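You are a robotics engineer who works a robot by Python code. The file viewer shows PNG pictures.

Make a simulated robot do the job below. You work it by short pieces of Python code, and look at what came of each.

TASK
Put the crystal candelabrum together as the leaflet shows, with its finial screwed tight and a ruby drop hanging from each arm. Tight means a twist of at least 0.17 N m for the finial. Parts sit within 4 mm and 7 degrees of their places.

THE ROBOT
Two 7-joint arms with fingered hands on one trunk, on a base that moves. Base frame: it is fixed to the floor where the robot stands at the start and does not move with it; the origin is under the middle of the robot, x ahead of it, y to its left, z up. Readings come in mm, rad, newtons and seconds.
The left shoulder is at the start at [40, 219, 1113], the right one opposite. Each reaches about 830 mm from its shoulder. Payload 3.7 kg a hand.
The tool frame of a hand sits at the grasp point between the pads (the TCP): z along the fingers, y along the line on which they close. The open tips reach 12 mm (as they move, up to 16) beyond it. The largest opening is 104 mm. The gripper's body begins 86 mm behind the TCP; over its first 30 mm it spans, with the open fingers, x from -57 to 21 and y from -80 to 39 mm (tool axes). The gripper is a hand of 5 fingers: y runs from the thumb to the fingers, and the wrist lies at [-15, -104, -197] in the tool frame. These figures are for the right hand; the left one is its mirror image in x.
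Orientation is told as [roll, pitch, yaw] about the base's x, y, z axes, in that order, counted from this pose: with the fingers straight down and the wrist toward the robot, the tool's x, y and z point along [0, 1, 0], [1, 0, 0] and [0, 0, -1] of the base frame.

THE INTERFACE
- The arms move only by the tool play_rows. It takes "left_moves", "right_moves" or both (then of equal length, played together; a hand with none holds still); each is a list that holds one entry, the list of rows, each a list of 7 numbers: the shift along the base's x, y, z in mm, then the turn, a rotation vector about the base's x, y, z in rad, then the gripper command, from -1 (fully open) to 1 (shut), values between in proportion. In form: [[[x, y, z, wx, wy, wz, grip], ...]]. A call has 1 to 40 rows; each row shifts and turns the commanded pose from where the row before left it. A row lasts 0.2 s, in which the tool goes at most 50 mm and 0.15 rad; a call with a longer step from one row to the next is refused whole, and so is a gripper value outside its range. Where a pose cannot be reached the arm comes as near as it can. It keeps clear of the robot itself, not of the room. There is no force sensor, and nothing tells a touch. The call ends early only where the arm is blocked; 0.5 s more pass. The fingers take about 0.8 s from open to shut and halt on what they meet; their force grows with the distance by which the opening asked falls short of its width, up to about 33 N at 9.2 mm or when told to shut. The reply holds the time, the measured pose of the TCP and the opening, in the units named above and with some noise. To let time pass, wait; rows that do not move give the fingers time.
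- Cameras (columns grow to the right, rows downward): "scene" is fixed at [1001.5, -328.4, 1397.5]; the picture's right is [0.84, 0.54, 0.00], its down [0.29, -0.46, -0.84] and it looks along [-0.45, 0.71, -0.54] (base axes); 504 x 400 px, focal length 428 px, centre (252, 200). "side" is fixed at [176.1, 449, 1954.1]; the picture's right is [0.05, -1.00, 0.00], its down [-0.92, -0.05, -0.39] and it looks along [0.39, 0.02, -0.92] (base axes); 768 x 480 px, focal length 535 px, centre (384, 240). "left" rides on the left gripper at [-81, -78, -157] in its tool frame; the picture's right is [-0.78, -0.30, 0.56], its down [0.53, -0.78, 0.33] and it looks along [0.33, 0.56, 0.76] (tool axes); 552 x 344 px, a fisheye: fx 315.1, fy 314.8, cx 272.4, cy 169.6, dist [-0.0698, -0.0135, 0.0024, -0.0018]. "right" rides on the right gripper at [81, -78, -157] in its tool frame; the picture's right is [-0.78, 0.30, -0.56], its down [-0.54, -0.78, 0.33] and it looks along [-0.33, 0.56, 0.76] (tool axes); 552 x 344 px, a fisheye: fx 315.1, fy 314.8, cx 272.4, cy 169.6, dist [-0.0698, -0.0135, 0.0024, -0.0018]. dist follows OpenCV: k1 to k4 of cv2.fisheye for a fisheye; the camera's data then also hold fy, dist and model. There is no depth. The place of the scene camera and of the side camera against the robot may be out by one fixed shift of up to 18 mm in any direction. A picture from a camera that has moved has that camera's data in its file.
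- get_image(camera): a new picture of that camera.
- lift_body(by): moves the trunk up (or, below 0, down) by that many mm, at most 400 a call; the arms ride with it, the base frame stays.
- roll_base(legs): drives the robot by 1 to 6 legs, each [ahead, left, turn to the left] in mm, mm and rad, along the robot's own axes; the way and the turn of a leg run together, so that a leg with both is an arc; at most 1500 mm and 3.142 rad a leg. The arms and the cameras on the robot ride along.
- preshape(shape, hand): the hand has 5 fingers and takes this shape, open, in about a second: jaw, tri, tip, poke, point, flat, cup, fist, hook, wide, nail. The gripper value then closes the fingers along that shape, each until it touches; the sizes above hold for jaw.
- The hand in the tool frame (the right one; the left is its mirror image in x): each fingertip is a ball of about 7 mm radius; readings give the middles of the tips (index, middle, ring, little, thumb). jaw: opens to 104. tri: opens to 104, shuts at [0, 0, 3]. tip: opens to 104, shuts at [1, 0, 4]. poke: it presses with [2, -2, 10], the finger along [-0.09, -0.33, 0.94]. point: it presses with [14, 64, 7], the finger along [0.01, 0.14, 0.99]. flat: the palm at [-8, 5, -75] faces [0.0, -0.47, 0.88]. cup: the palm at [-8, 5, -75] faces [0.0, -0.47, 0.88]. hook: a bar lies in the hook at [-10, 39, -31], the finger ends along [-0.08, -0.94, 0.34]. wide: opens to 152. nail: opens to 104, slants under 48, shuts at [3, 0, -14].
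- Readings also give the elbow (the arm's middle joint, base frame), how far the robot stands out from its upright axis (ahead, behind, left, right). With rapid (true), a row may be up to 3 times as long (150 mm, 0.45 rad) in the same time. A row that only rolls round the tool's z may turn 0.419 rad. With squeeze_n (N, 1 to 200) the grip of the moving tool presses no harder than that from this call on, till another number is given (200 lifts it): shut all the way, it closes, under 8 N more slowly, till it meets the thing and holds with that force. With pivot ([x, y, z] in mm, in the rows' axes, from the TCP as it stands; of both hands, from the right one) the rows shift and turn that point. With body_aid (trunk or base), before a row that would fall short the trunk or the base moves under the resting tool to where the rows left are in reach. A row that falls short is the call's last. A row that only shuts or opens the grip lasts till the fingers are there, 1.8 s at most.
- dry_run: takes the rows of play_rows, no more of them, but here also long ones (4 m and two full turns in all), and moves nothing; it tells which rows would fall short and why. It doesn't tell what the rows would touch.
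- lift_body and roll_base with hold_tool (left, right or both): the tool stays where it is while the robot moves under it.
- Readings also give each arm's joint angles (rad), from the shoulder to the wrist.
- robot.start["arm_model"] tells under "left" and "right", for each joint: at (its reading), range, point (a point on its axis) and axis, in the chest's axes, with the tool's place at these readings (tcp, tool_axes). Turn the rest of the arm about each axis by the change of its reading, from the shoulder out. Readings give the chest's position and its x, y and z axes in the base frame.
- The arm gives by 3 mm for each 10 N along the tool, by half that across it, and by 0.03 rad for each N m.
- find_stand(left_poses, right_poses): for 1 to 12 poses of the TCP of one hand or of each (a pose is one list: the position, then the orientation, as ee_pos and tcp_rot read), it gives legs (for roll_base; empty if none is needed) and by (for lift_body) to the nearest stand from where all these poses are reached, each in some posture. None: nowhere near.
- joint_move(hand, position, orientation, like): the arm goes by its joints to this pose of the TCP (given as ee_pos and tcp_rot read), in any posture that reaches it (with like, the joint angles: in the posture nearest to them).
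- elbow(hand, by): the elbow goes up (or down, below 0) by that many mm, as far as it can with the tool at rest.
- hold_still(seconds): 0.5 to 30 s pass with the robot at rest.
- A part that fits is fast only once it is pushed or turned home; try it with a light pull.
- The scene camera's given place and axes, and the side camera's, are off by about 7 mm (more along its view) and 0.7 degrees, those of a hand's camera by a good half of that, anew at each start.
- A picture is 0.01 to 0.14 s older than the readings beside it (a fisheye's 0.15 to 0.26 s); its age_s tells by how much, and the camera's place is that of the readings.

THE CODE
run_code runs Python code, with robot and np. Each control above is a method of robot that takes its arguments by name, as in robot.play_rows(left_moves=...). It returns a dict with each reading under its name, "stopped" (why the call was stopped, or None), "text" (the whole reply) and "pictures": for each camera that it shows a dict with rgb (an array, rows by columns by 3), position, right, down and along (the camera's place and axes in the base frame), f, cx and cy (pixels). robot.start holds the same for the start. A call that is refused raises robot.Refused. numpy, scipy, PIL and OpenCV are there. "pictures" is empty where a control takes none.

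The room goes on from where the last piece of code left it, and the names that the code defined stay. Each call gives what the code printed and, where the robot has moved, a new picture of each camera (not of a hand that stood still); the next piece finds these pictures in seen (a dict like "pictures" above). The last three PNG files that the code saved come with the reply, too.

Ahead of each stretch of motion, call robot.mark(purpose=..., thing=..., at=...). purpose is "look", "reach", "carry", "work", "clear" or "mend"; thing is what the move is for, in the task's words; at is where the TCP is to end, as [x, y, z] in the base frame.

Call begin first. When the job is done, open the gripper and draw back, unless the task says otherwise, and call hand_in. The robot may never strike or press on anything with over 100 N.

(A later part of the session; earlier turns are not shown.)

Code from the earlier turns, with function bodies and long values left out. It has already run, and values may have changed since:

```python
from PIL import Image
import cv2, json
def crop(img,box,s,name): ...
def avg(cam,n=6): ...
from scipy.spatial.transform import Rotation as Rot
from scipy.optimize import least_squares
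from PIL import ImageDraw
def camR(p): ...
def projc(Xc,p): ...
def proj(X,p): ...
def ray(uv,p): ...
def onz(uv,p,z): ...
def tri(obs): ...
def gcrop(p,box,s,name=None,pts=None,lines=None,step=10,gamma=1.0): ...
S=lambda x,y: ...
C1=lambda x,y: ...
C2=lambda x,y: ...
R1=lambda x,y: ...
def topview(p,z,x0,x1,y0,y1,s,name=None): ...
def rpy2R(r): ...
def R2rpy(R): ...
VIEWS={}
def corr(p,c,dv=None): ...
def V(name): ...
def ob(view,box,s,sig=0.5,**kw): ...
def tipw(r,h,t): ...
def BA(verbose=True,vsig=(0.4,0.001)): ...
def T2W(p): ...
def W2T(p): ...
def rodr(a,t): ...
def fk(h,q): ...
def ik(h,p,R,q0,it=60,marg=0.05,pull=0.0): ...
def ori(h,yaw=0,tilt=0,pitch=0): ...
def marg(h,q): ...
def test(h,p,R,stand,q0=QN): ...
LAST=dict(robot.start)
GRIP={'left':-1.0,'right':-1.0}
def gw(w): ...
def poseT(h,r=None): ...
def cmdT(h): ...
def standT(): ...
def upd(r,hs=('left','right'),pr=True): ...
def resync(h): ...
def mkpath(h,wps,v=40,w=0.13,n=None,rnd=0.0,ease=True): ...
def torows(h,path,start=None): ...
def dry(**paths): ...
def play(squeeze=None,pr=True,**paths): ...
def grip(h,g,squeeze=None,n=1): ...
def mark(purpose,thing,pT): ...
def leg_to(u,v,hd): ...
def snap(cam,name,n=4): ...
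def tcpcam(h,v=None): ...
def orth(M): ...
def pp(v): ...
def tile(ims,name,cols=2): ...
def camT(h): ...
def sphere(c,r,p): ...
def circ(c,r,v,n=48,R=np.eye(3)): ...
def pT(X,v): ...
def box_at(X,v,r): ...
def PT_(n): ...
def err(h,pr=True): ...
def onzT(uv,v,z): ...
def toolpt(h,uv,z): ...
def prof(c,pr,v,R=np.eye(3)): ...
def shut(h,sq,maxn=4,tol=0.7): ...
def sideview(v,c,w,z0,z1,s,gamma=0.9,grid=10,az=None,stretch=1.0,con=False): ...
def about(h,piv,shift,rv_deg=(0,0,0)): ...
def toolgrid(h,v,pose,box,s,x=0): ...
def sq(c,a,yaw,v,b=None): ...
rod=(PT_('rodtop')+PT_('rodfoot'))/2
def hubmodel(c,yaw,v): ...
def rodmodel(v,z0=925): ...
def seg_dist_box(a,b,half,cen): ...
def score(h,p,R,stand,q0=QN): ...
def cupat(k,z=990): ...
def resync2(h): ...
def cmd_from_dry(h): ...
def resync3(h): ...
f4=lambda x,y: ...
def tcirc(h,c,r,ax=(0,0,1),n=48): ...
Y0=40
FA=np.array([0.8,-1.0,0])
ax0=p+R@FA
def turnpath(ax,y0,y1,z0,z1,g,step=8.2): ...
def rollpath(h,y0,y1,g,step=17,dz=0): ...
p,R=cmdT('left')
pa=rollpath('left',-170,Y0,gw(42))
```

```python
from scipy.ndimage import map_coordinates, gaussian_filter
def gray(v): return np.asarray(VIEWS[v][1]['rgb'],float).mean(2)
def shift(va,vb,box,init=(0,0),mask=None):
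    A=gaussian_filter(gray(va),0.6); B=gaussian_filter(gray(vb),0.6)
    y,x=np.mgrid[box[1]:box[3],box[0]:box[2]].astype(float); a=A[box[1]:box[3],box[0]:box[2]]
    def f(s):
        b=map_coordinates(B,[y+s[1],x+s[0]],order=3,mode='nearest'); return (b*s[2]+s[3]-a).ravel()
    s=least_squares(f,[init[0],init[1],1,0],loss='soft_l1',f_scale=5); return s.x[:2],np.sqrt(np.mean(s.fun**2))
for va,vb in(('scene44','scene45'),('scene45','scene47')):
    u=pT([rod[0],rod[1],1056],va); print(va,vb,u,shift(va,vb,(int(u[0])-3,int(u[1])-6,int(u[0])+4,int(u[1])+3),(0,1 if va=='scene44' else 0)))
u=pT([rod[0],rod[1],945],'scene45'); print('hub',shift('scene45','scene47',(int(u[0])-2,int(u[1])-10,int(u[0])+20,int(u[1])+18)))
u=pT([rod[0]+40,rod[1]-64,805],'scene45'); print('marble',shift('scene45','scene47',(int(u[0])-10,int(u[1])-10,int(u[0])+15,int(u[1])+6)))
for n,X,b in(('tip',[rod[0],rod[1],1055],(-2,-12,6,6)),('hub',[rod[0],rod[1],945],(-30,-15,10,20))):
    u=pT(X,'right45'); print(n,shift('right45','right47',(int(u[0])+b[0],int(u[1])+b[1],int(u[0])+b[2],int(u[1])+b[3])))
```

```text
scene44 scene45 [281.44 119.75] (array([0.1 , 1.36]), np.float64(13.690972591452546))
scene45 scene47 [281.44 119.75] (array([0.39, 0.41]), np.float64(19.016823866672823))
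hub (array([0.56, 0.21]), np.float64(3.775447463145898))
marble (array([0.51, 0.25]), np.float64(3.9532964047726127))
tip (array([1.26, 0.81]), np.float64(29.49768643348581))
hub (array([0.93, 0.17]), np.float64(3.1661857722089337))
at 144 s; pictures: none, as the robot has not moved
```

```python
u=pT([rod[0],rod[1],1064],'left47'); g=gray('left47'); sub=g[int(u[1])-6:int(u[1])+7,int(u[0])-6:int(u[0])+7]; iy,ix=np.unravel_index(gaussian_filter(sub,1).argmin(),sub.shape)
uv=(int(u[0])-6+ix+0.5,int(u[1])-6+iy+0.5); ft=toolpt('left',uv,-33.5); p,R=cmdT('left'); print(uv,ft,p+R@ft)
axc=np.array([2.0,0.5,1030.0]); Y1=-175; Y0=45
def stroke(z,sq=12,back=True,step=17):
    p=np.array([axc[0],axc[1],z]); R=ori('left',Y0)
    play(left=[(p,R,gw(42))] if np.linalg.norm(cmdT('left')[0]-p)>0.1 or Rot.from_matrix(R@cmdT('left')[1].T).magnitude()>0.01 else [(p,R,gw(42))][:0]+[(p,R,1)],squeeze=sq,pr=False)
    if GRIP['left']<1: play(left=[(p,R,1)],squeeze=sq,pr=False)
    w0=LAST['left_grip_width']
    play(left=rollpath('left',Y0,Y1,1,step),squeeze=sq); tips=LAST['left_fingertips']; print('  w',w0,'tips',tips[0],tips[1],tips[4])
    if back:
        p,R=cmdT('left'); play(left=[(p,R,gw(42))],pr=False); play(left=rollpath('left',Y1,Y0,gw(42),20),pr=False)
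mark('work','finial',axc)
stroke(1030); stroke(1030)
snap('left','left48'); snap('scene','scene48'); snap('right','right48')
def progress(va,vb,zt):
    o=[]
    for X,b in(([rod[0]+1,rod[1],zt-9],(-2,-12,6,6)),([rod[0],rod[1],945],(-30,-15,10,20))):
        u=pT(X,'right47'); o.append(shift(va,vb,(int(u[0])+b[0],int(u[1])+b[1],int(u[0])+b[2],int(u[1])+b[3]),(0,0.5 if len(o)==0 else 0))[0])
    print('tip',o[0],'hub',o[1],'descent px',o[0][1]-o[1][1])
progress('right47','right48',1064)
tile([sideview(v,rod,30,995,1090,8,con=True,gamma=0.9) for v in('right48','scene48','left48')],'a.png',3)
```

```text
(np.float64(247.5), np.float64(216.5)) [ -0.78   1.44 -33.5 ] [   1.76    1.58 1063.5 ]
t=149.9 left T [   1.51   -1.02 1031.1 ] d [-0.49 -1.52  1.1 ] drot [-0.23  0.04 -0.17] w 14.7 q [ 1.67  0.22 -1.36  1.5   2.32 -1.87 -1.57] elb [  14.  265. 1149.] chest 1122.6
  w 15.4 tips [-9.2, 13.9, 4.9] [9.6, 12.4, 5.1] [1.1, -18.1, 3.8]
t=159.2 left T [   0.95   -0.33 1032.5 ] d [-1.05 -0.83  2.5 ] drot [-0.19  0.21 -0.12] w 16.2 q [ 1.72  0.22 -1.4   1.49  2.36 -1.85 -1.6 ] elb [  11.  266. 1157.] chest 1117.6
  w 18.0 tips [-8.7, 14.8, 3.6] [9.0, 13.9, 3.7] [0.5, -17.1, 3.6]
tip [-0.18  0.93] hub [0.12 0.22] descent px 0.7150944086741704
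at 164 s; pictures: scene, left, side, a.png
```

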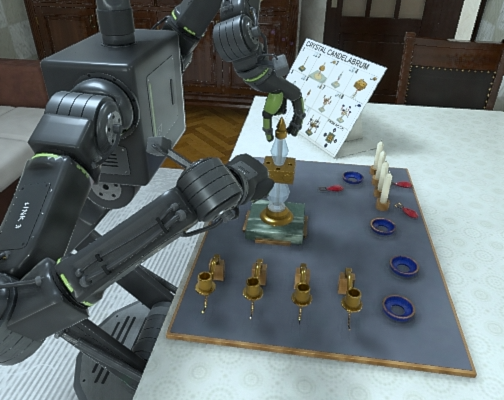

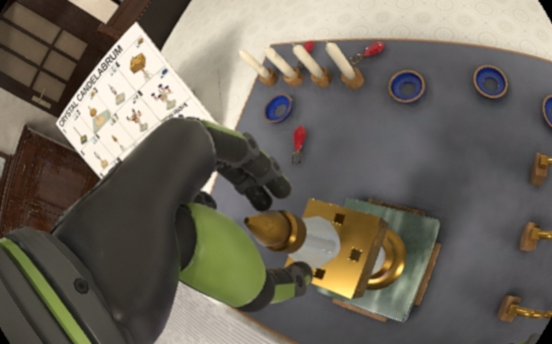

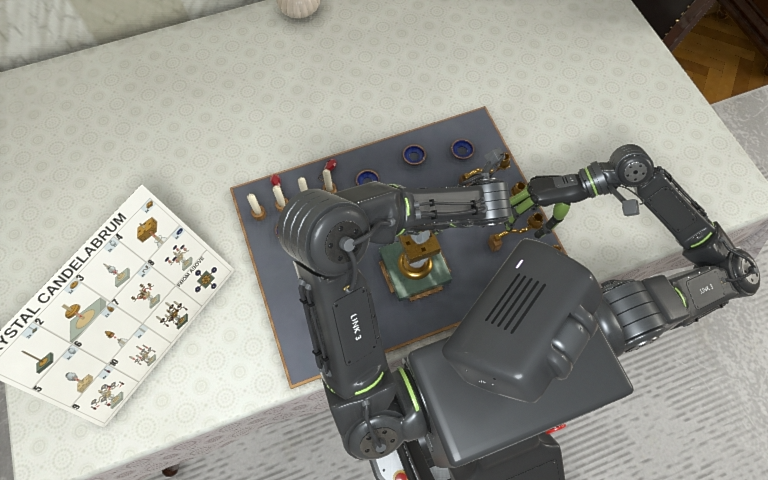

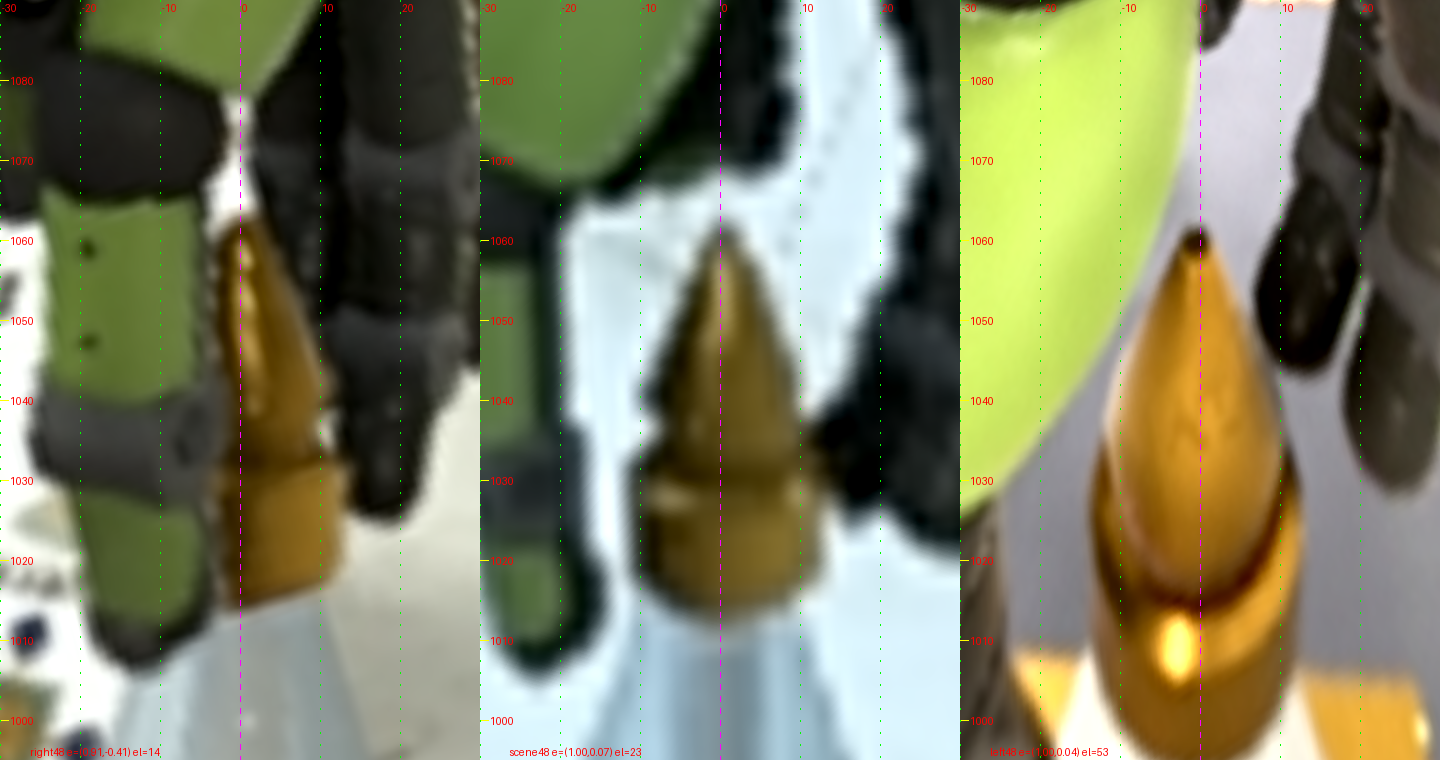

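```python
import inspect
mark('work','finial',[2.0,0.5,1029])
snap('right','r50a')
stroke(1029.5)
snap('right','r50b')
stroke(1029)
snap('right','r50c'); snap('scene','s50c')
tile([sideview(v,rod,30,995,1090,7,con=True) for v in ['r50a','r50b','r50c']],'a.png',3)
```

```text
t=169.5 left T [   2.22    1.73 1030.  ] d [0.22 1.23 0.5 ] drot [ 0.03 -0.34  0.06] w 16.9 q [ 1.73  0.23 -1.43  1.49  2.37 -1.83 -1.61] elb [   9.  265. 1167.] chest 1119.4
  w 17.8 tips [-9.3, 13.8, 4.0] [9.2, 16.0, 3.9] [-0.5, -17.2, 3.0]
t=179.6 left T [   1.72   -0.57 1032.4 ] d [-0.28 -1.07  3.4 ] drot [-0.43  0.31  0.4 ] w 18.1 q [ 1.73  0.23 -1.44  1.49  2.38 -1.82 -1.61] elb [   9.  268. 1166.] chest 1120.5
  w 19.6 tips [-9.3, 14.1, 3.4] [8.5, 15.1, 3.4] [0.6, -17.9, 2.8]
at 185 s; pictures: scene, side, a.png
```

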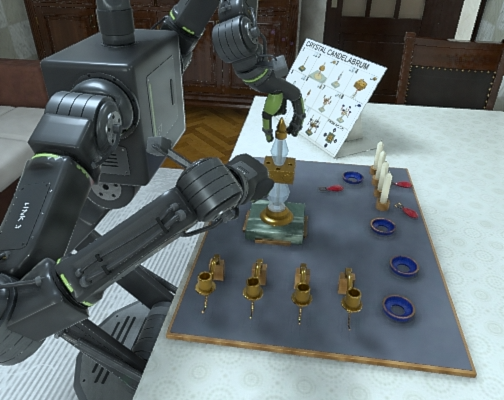

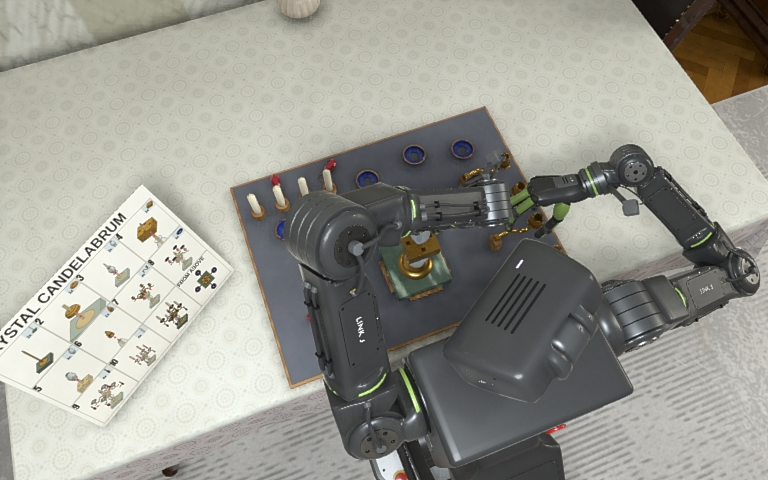

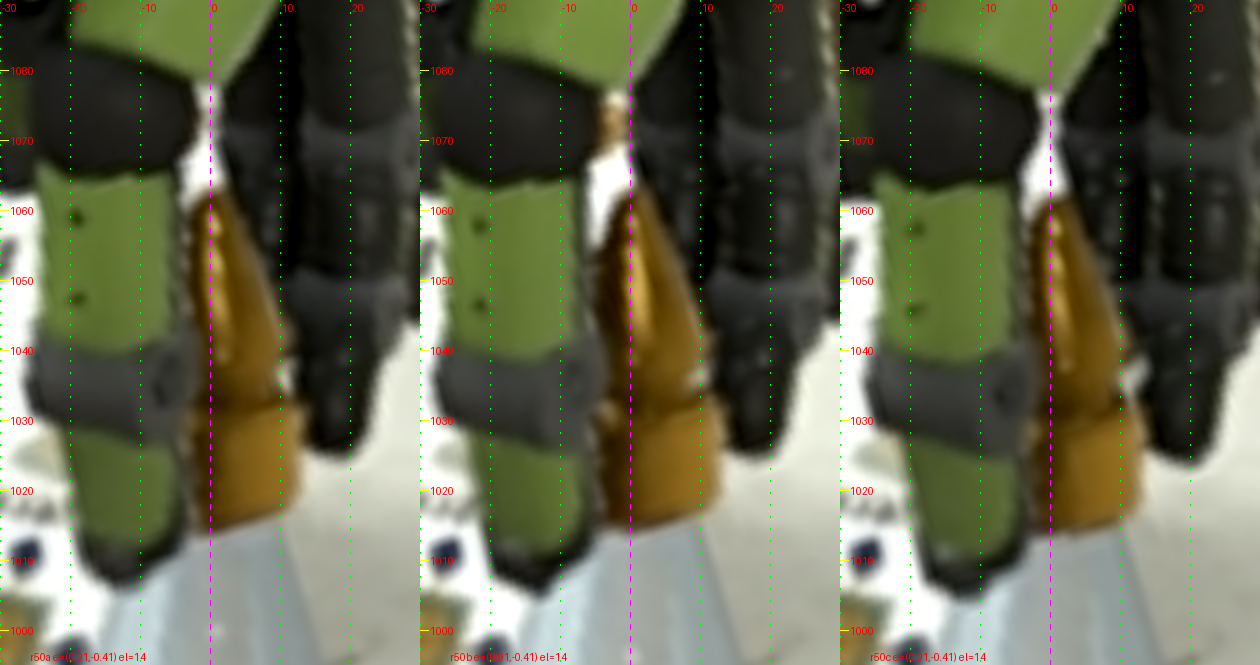

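```python
print([k for k in VIEWS][-30:])
for v in ['r50a','r50b','r50c']: print(v,W2T(VIEWS[v][1]['position']))
tile([sideview(v,rod,45,910,1080,5,con=True) for v in ['r50a','r50b','r50c']],'a.png',3)
snap('left','l50c')
Image.fromarray(np.clip(VIEWS['l50c'][1]['rgb'],0,255).astype(np.uint8)).resize((1104,688),Image.BICUBIC).save('b.png')
Image.fromarray(np.clip(VIEWS['r50c'][1]['rgb'],0,255).astype(np.uint8)).resize((1104,688),Image.BICUBIC).save('c.png')
```

```text
['scene39', 'left40', 'scene40', 'right40', 'left41', 'scene41', 'left42', 'scene42', 'left43', 'scene43', 'right43', 'left44', 'scene44', 'right44', 'left45', 'scene45', 'right45', 'left46', 'scene46', 'right46', 'left47', 'scene47', 'right47', 'left48', 'scene48', 'right48', 'r50a', 'r50b', 'r50c', 's50c']
r50a [-138.44 -309.35 1130.  ]
r50b [-138.1  -308.84 1130.  ]
r50c [-138.48 -309.44 1130.  ]
at 185 s; pictures: a.png, b.png, c.png
```

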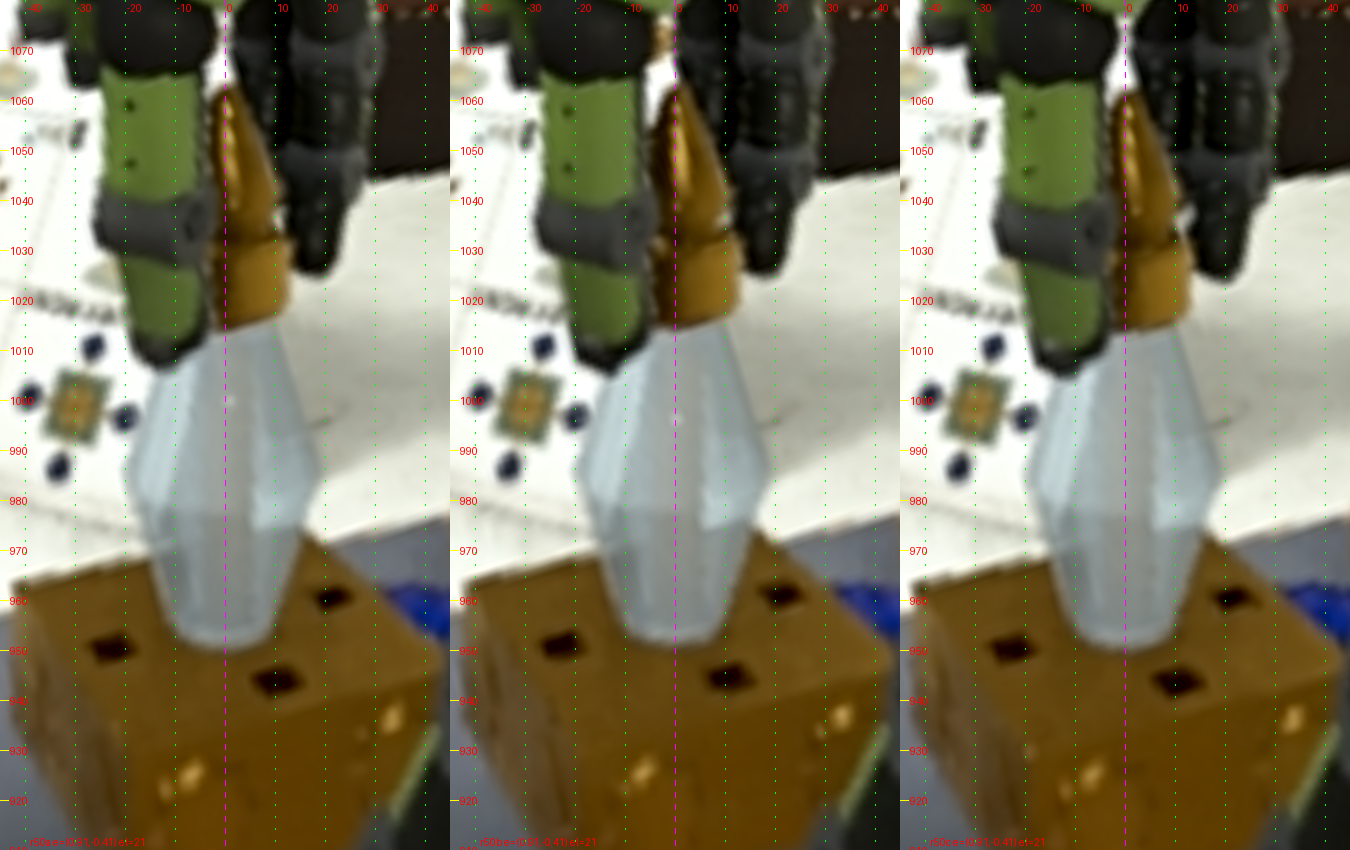

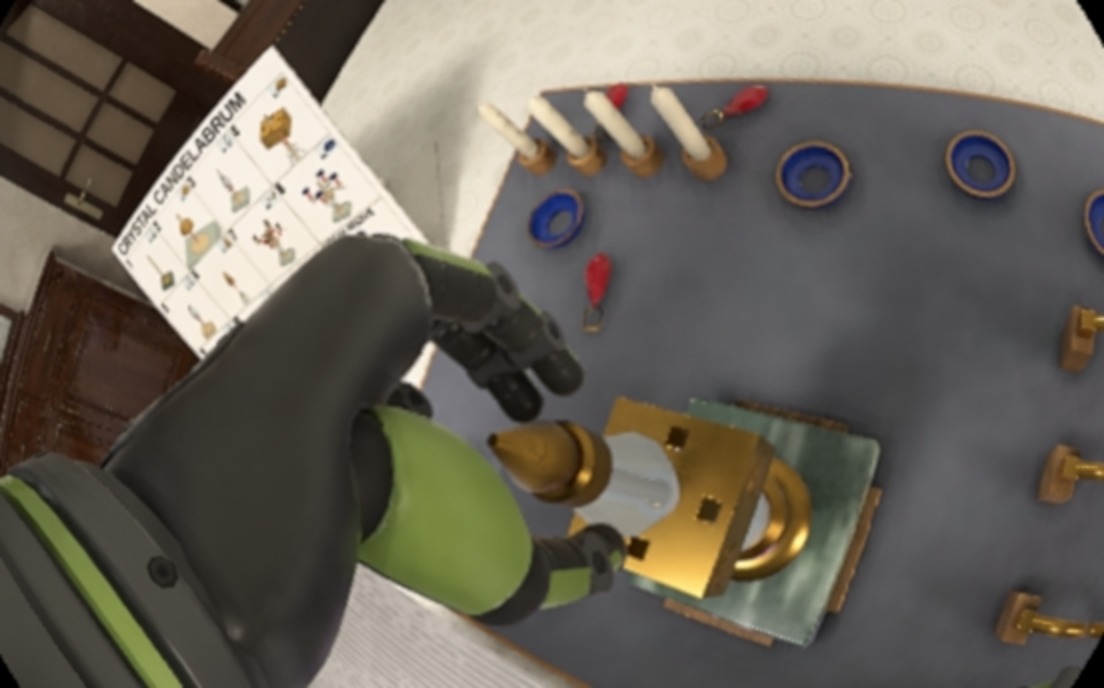

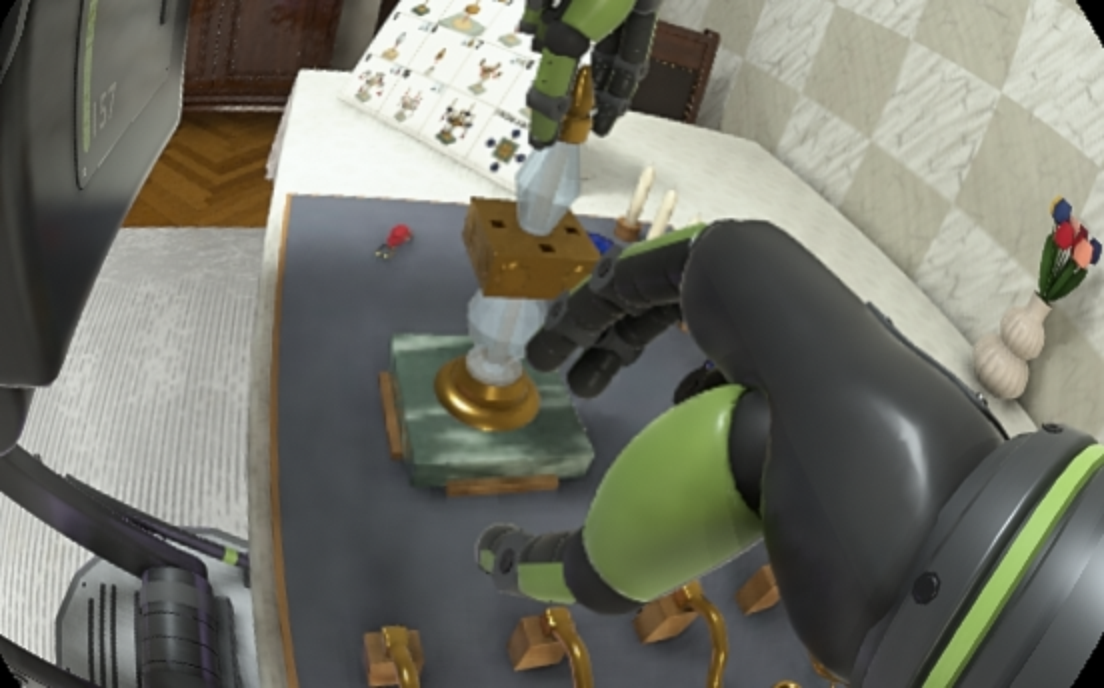

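```python
def rawcrop(v,box,s):
    a=np.clip(VIEWS[v][1]['rgb'],0,255).astype(np.float32); x0,y0,x1,y1=box
    o=cv2.resize(a[y0:y1,x0:x1],None,fx=s,fy=s,interpolation=cv2.INTER_CUBIC)
    im=Image.fromarray(np.clip(o*1.2,0,255).astype(np.uint8)); d=ImageDraw.Draw(im)
    for y in range(y0,y1,5): 
        for x in range(0,im.width,10): d.line([(x,(y-y0)*s),(x+1,(y-y0)*s)],fill=(0,255,0))
        d.text((0,(y-y0)*s),str(y),fill=(255,0,0))
    d.text((30,2),v,fill=(255,0,0))
    return im
tile([rawcrop(v,(274,28,302,84),12) for v in ['right46','right47','right48','r50a','r50b','r50c']],'a.png',6)
for v in ['right44','right45','right46','right47','right48']: print(v,W2T(VIEWS[v][1]['position']))
```

```text
right44 [-136.98 -308.81 1128.9 ]
right45 [-138.76 -307.88 1129.9 ]
right46 [-137.34 -308.86 1135.9 ]
right47 [-138.32 -309.07 1130.  ]
right48 [-138.44 -309.35 1130.  ]
at 185 s; pictures: none, as the robot has not moved
```

```python
tile([rawcrop(v,(274,28,302,84),12) for v in ['right47','right48','r50a','r50b','r50c']],'d.png',5)
import os; print(os.getcwd(), os.listdir('.'))
```

```text
/workdir/runs/start0 ['now.json', '.link', '.new', 'a.png', '.mark', 'c.png', '.shown', 'd.png', 'printed.txt', 'pics', 'b.png']
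at 185 s; pictures: d.png
```

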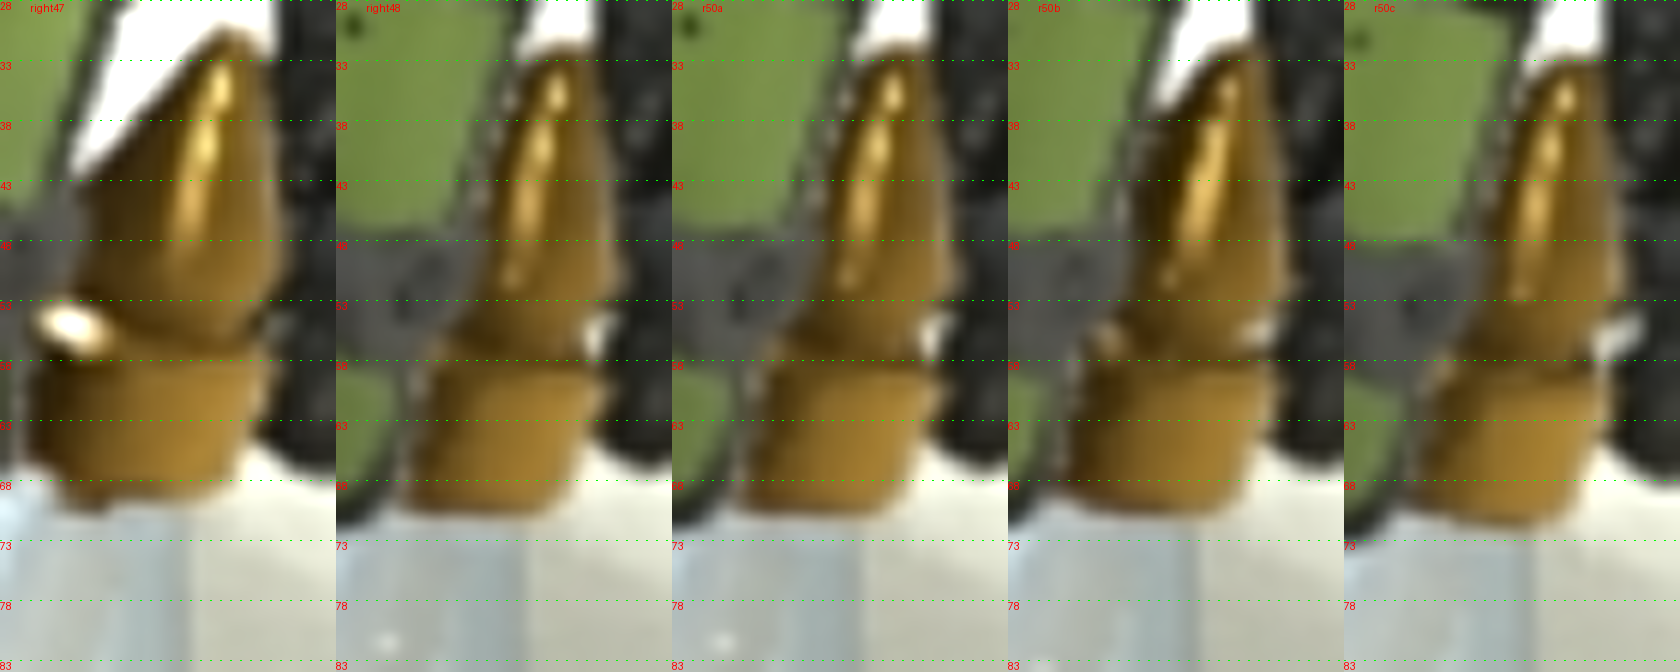

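```python
def avgpose(h,n=10):
    P=[];Rs=[]
    for i in range(n):
        p,R=tcpcam(h); P.append(p); Rs.append(Rot.from_matrix(R@cmdT(h)[1].T).as_rotvec())
    P=np.array(P); Rs=np.degrees(np.array(Rs)); return P.mean(0)-cmdT(h)[0],Rs.mean(0),Rs.std(0)
def stroke2(z,sq,name,step=17,back=True):
    p=np.array([axc[0],axc[1],z]); R=ori('left',Y0)
    play(left=[(p,R,1)],squeeze=sq,pr=False); w0=LAST['left_grip_width']
    play(left=rollpath('left',Y0,Y1,1,step),squeeze=sq); tips=LAST['left_fingertips']; print('  w',w0,'tips',tips[0],tips[1],tips[4]); print('  held',avgpose('left',5))
    if back: windback(name)
def windback(name):
    p,R=cmdT('left'); play(left=[(p,R,gw(42))],pr=False); print('  open',avgpose('left',5)); play(left=rollpath('left',Y1,Y0,gw(42),20),pr=False); snap('right',name)
stroke2(1028.5,16,'r51a'); stroke2(1028,16,'r51b')
tile([rawcrop(v,(274,28,302,84),12) for v in ['r50b','r50c','r51a','r51b']],'e.png',4)
```

```text
t=189.3 left T [   1.73   -0.79 1027.8 ] d [-0.27 -1.29 -0.7 ] drot [-0.23  0.04  0.17] w 17.3 q [ 1.73  0.23 -1.45  1.5   2.37 -1.81 -1.62] elb [   8.  269. 1167.] chest 1121.5
  w 19.2 tips [-8.9, 14.9, 4.0] [8.4, 14.0, 3.8] [0.5, -16.5, 1.8]
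  held (array([-1.04, -0.44, -1.55]), array([-0.25,  0.21,  0.27]), array([0., 0., 0.]))
  open (array([-0.47,  0.18, -1.5 ]), array([0.2, 0. , 0.2]), array([0., 0., 0.]))
t=200.6 left T [   1.09    0.71 1026.3 ] d [-0.91  0.21 -1.7 ] drot [-0.06  0.05  0.06] w 16.3 q [ 1.73  0.23 -1.44  1.5   2.37 -1.82 -1.61] elb [   8.  268. 1162.] chest 1120.6
  w 17.9 tips [-10.0, 12.2, 3.6] [9.2, 14.5, 4.3] [-0.6, -18.1, 2.3]
  held (array([-0.02,  0.26, -1.59]), array([0.  , 0.18, 0.08]), array([0., 0., 0.]))
  open (array([ 0.44, -0.65, -2.6 ]), array([ 0.11,  0.13, -0.02]), array([0., 0., 0.]))
at 206 s; pictures: scene, side, e.png
```

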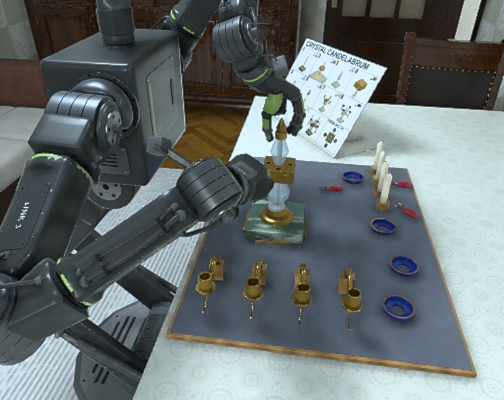

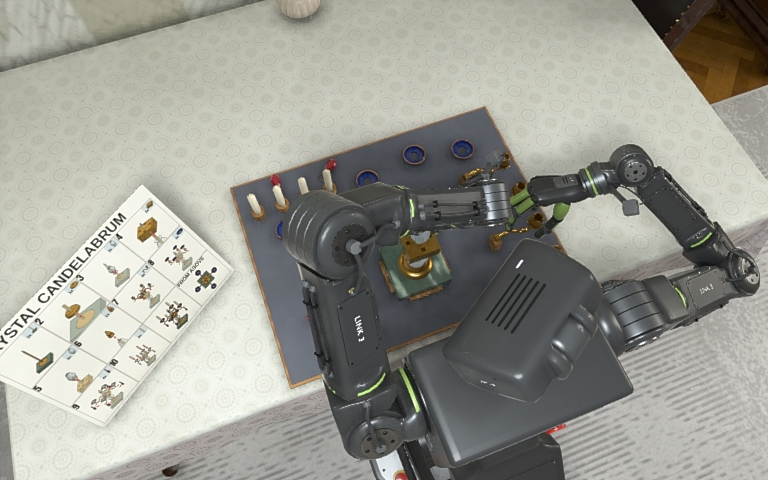

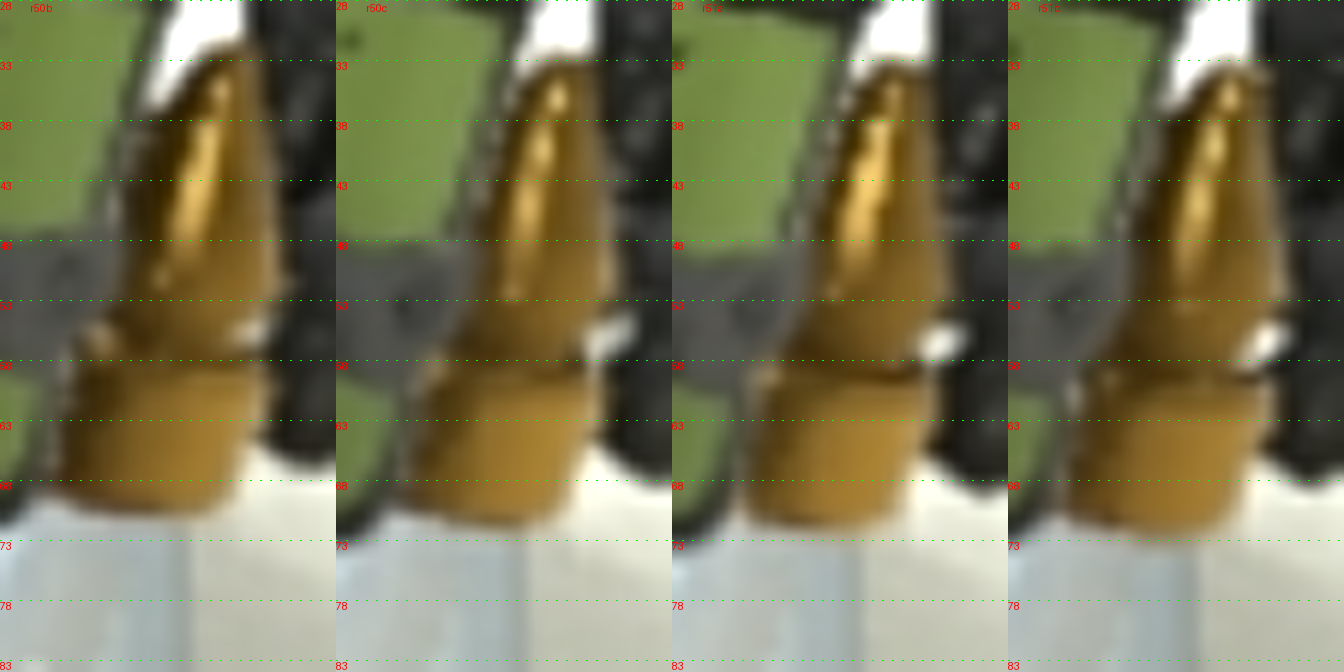

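```python
snap('scene','s52a')
stroke2(1028,20,'x',step=15,back=False); snap('right','r52a'); snap('left','l52a'); snap('scene','s52b')
tile([rawcrop(v,(268,28,302,84),12) for v in ['r51a','r51b','r52a']],'a.png',3)
Image.fromarray(np.clip(VIEWS['l52a'][1]['rgb'],0,255).astype(np.uint8)).resize((1104,688),Image.BICUBIC).save('b.png')
```

```text
t=210.9 left T [   0.96    3.3  1035.1 ] d [-1.04  2.8   7.1 ] drot [-0.55 -0.28  0.17] w 0.0 q [ 1.74  0.23 -1.44  1.49  2.38 -1.83 -1.62] elb [   7.  271. 1171.] chest 1121.1
  w 19.9 tips [-10.4, 6.6, 4.3] [6.9, 2.4, 1.8] [-4.0, 4.5, -1.0]
  held (array([-1.59,  3.14,  7.75]), array([-0.71, -0.29,  0.08]), array([0., 0., 0.]))
at 211 s; pictures: scene, right, left, side, a.png, b.png
```

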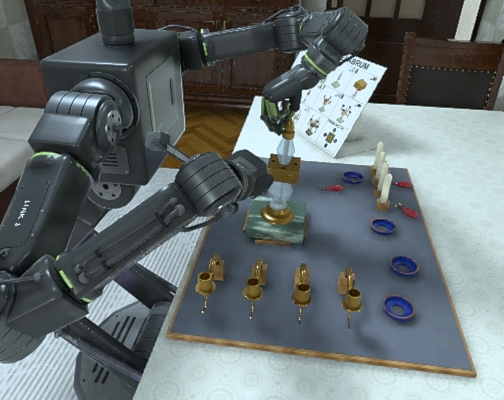

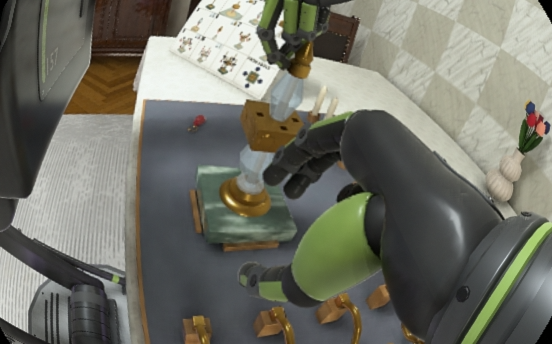

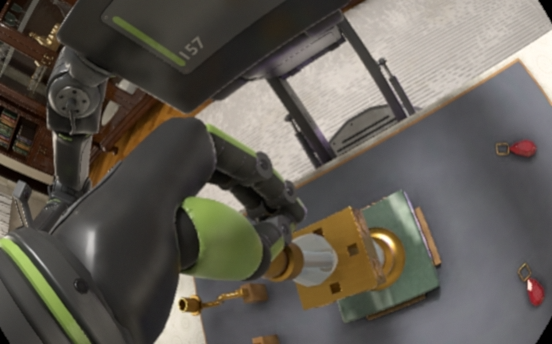

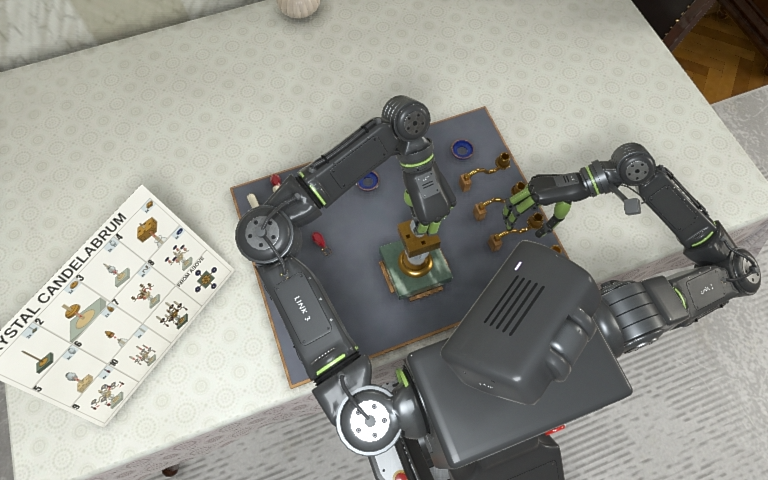

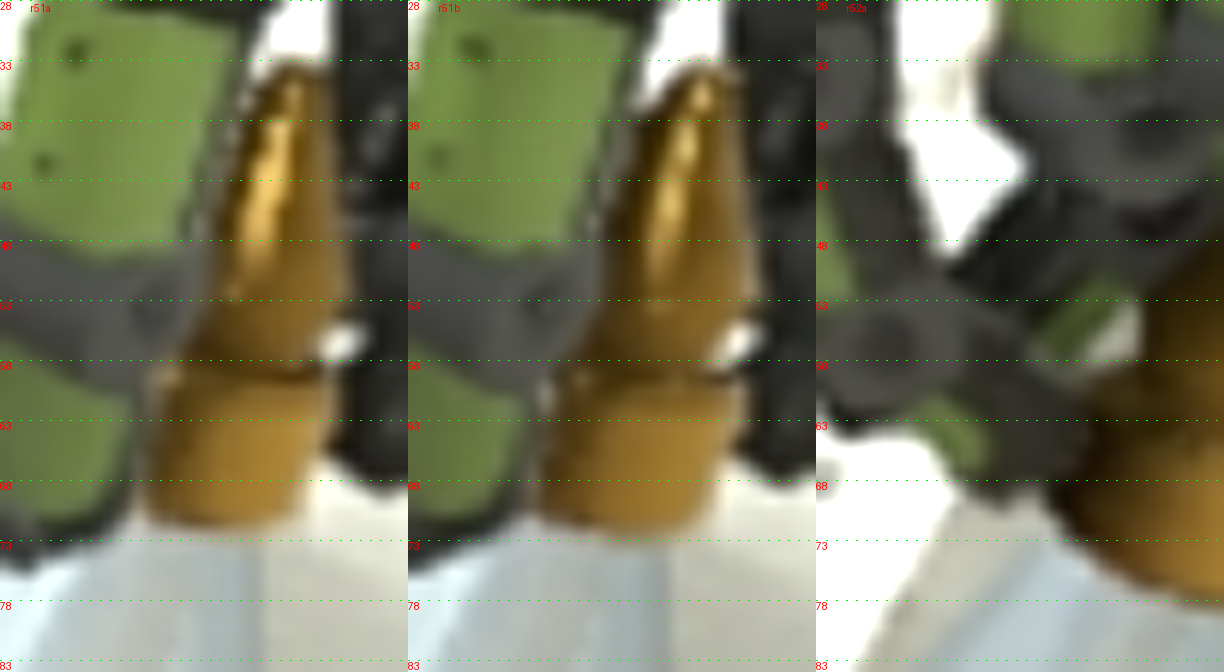

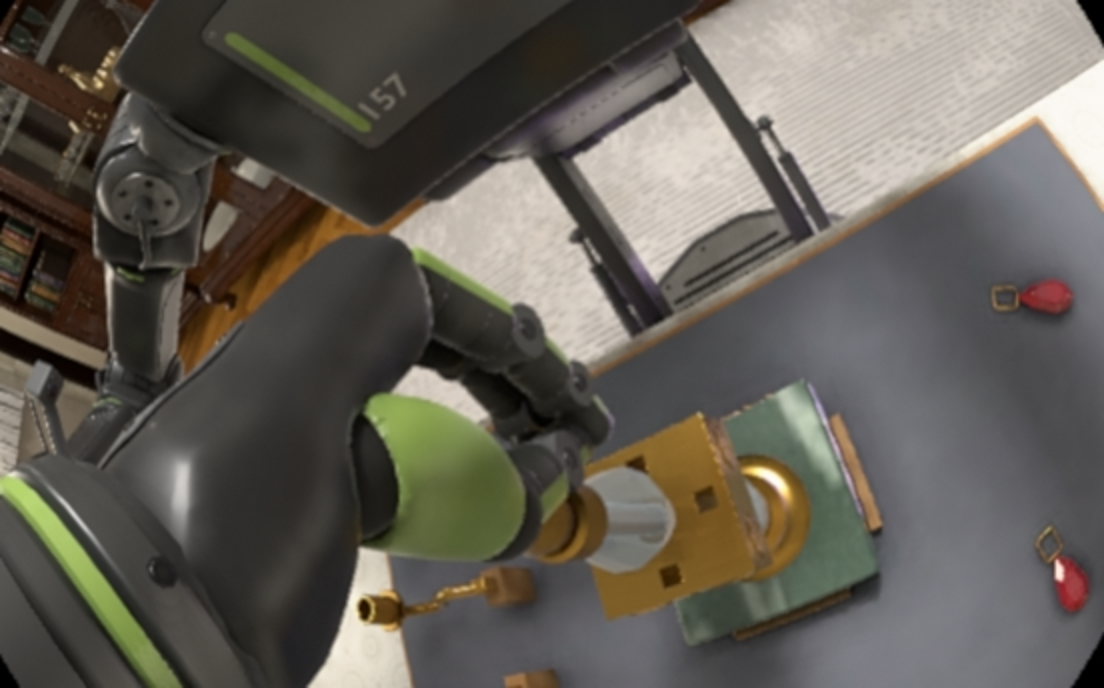

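```python
snap('side','d52')
p,R=poseT('left'); tips=np.array(LAST['left_fingertips']); TW=[p+R@t for t in tips]; print(np.round(TW,1))
for v in ['r52a','s52b','l52a','d52']: print(v,[np.round(pT(t,v),1) for t in [TW[0],TW[1],TW[4]]], pT([2.3,1,1060],v))
tile([sideview(v,rod,90,780,1110,2.6) for v in ['s52a','s52b','r52a']],'a.png',3)
tile([sideview(v,rod,50,980,1100,6,con=True) for v in ['s52b','r52a']],'b.png',2)
```

```text
[[  -6.5   13.  1030.7]
 [  -0.8   -3.8 1033.4]
 [   6.8  -20.5 1101.1]
 [  10.2  -32.3 1106.1]
 [  -3.9    6.9 1036. ]]
r52a [array([274. ,  58.9]), array([283.9,  62.9]), array([279.,  57.])] [291.77  40.56]
s52b [array([277.2, 128.7]), array([279.2, 130.9]), array([278.3, 127.5])] [281.54 117.9 ]
l52a [array([295. , 216.2]), array([273.2, 234.2]), array([283.4, 222.4])] [254.2  228.31]
d52 [array([417.2, 229.8]), array([424.3, 223.9]), array([419.8, 226.5])] [422.34 217.26]
at 211 s; pictures: a.png, b.png
```

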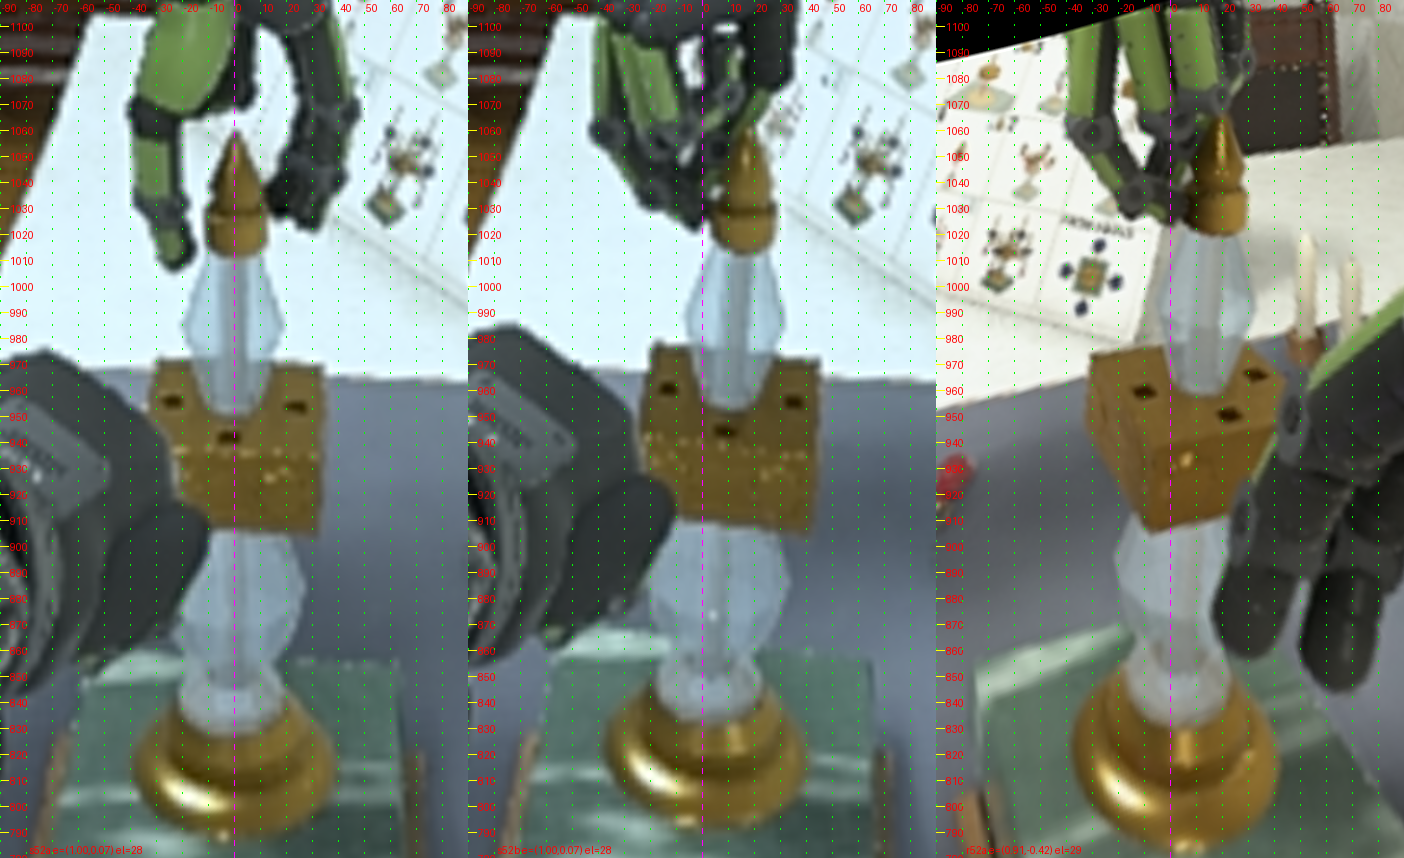

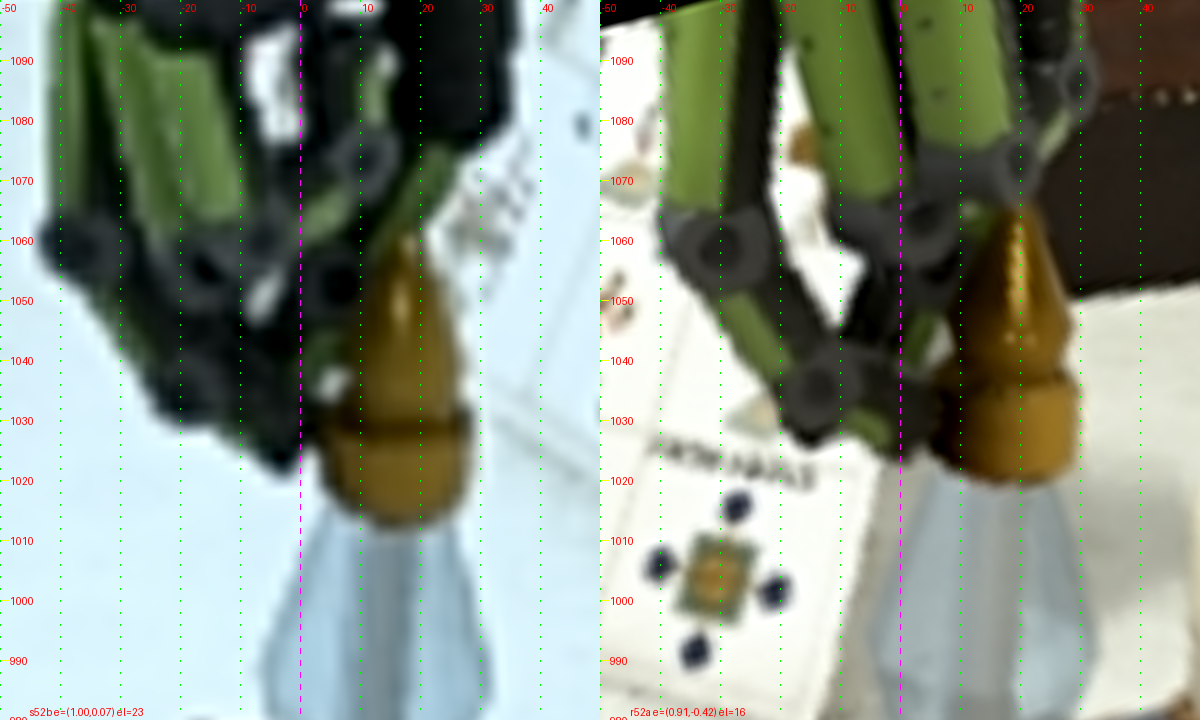

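```python
p,R=cmdT('left')
p1=p+np.array([-21,9,6.]); 
mark('mend','finial',p1)
path=mkpath('left',[(p1,R,1)],n=14)
play(left=path,squeeze=8)
print(LAST['left_fingertips'])
snap('scene','s53'); snap('right','r53'); snap('left','l53')
tile([sideview(v,rod,90,780,1110,2.6) for v in ['s52a','s53','r53']],'a.png',3)
tile([sideview(v,rod,50,980,1100,6,con=True) for v in ['s53','r53']],'b.png',2)
```

```text
t=214.2 left T [ -16.87    9.27 1034.6 ] d [ 2.13 -0.23  0.6 ] drot [-0.04 -0.18  0.11] w 0.0 q [ 1.75  0.27 -1.44  1.59  2.4  -1.78 -1.57] elb [   7.  280. 1171.] chest 1121.1
[[-9.6, 5.9, 5.5], [9.5, 0.6, 3.1], [25.3, -4.6, -63.9], [35.9, -6.1, -68.9], [-2.3, 0.9, 0.8]]
at 214 s; pictures: scene, right, left, side, a.png, b.png
```

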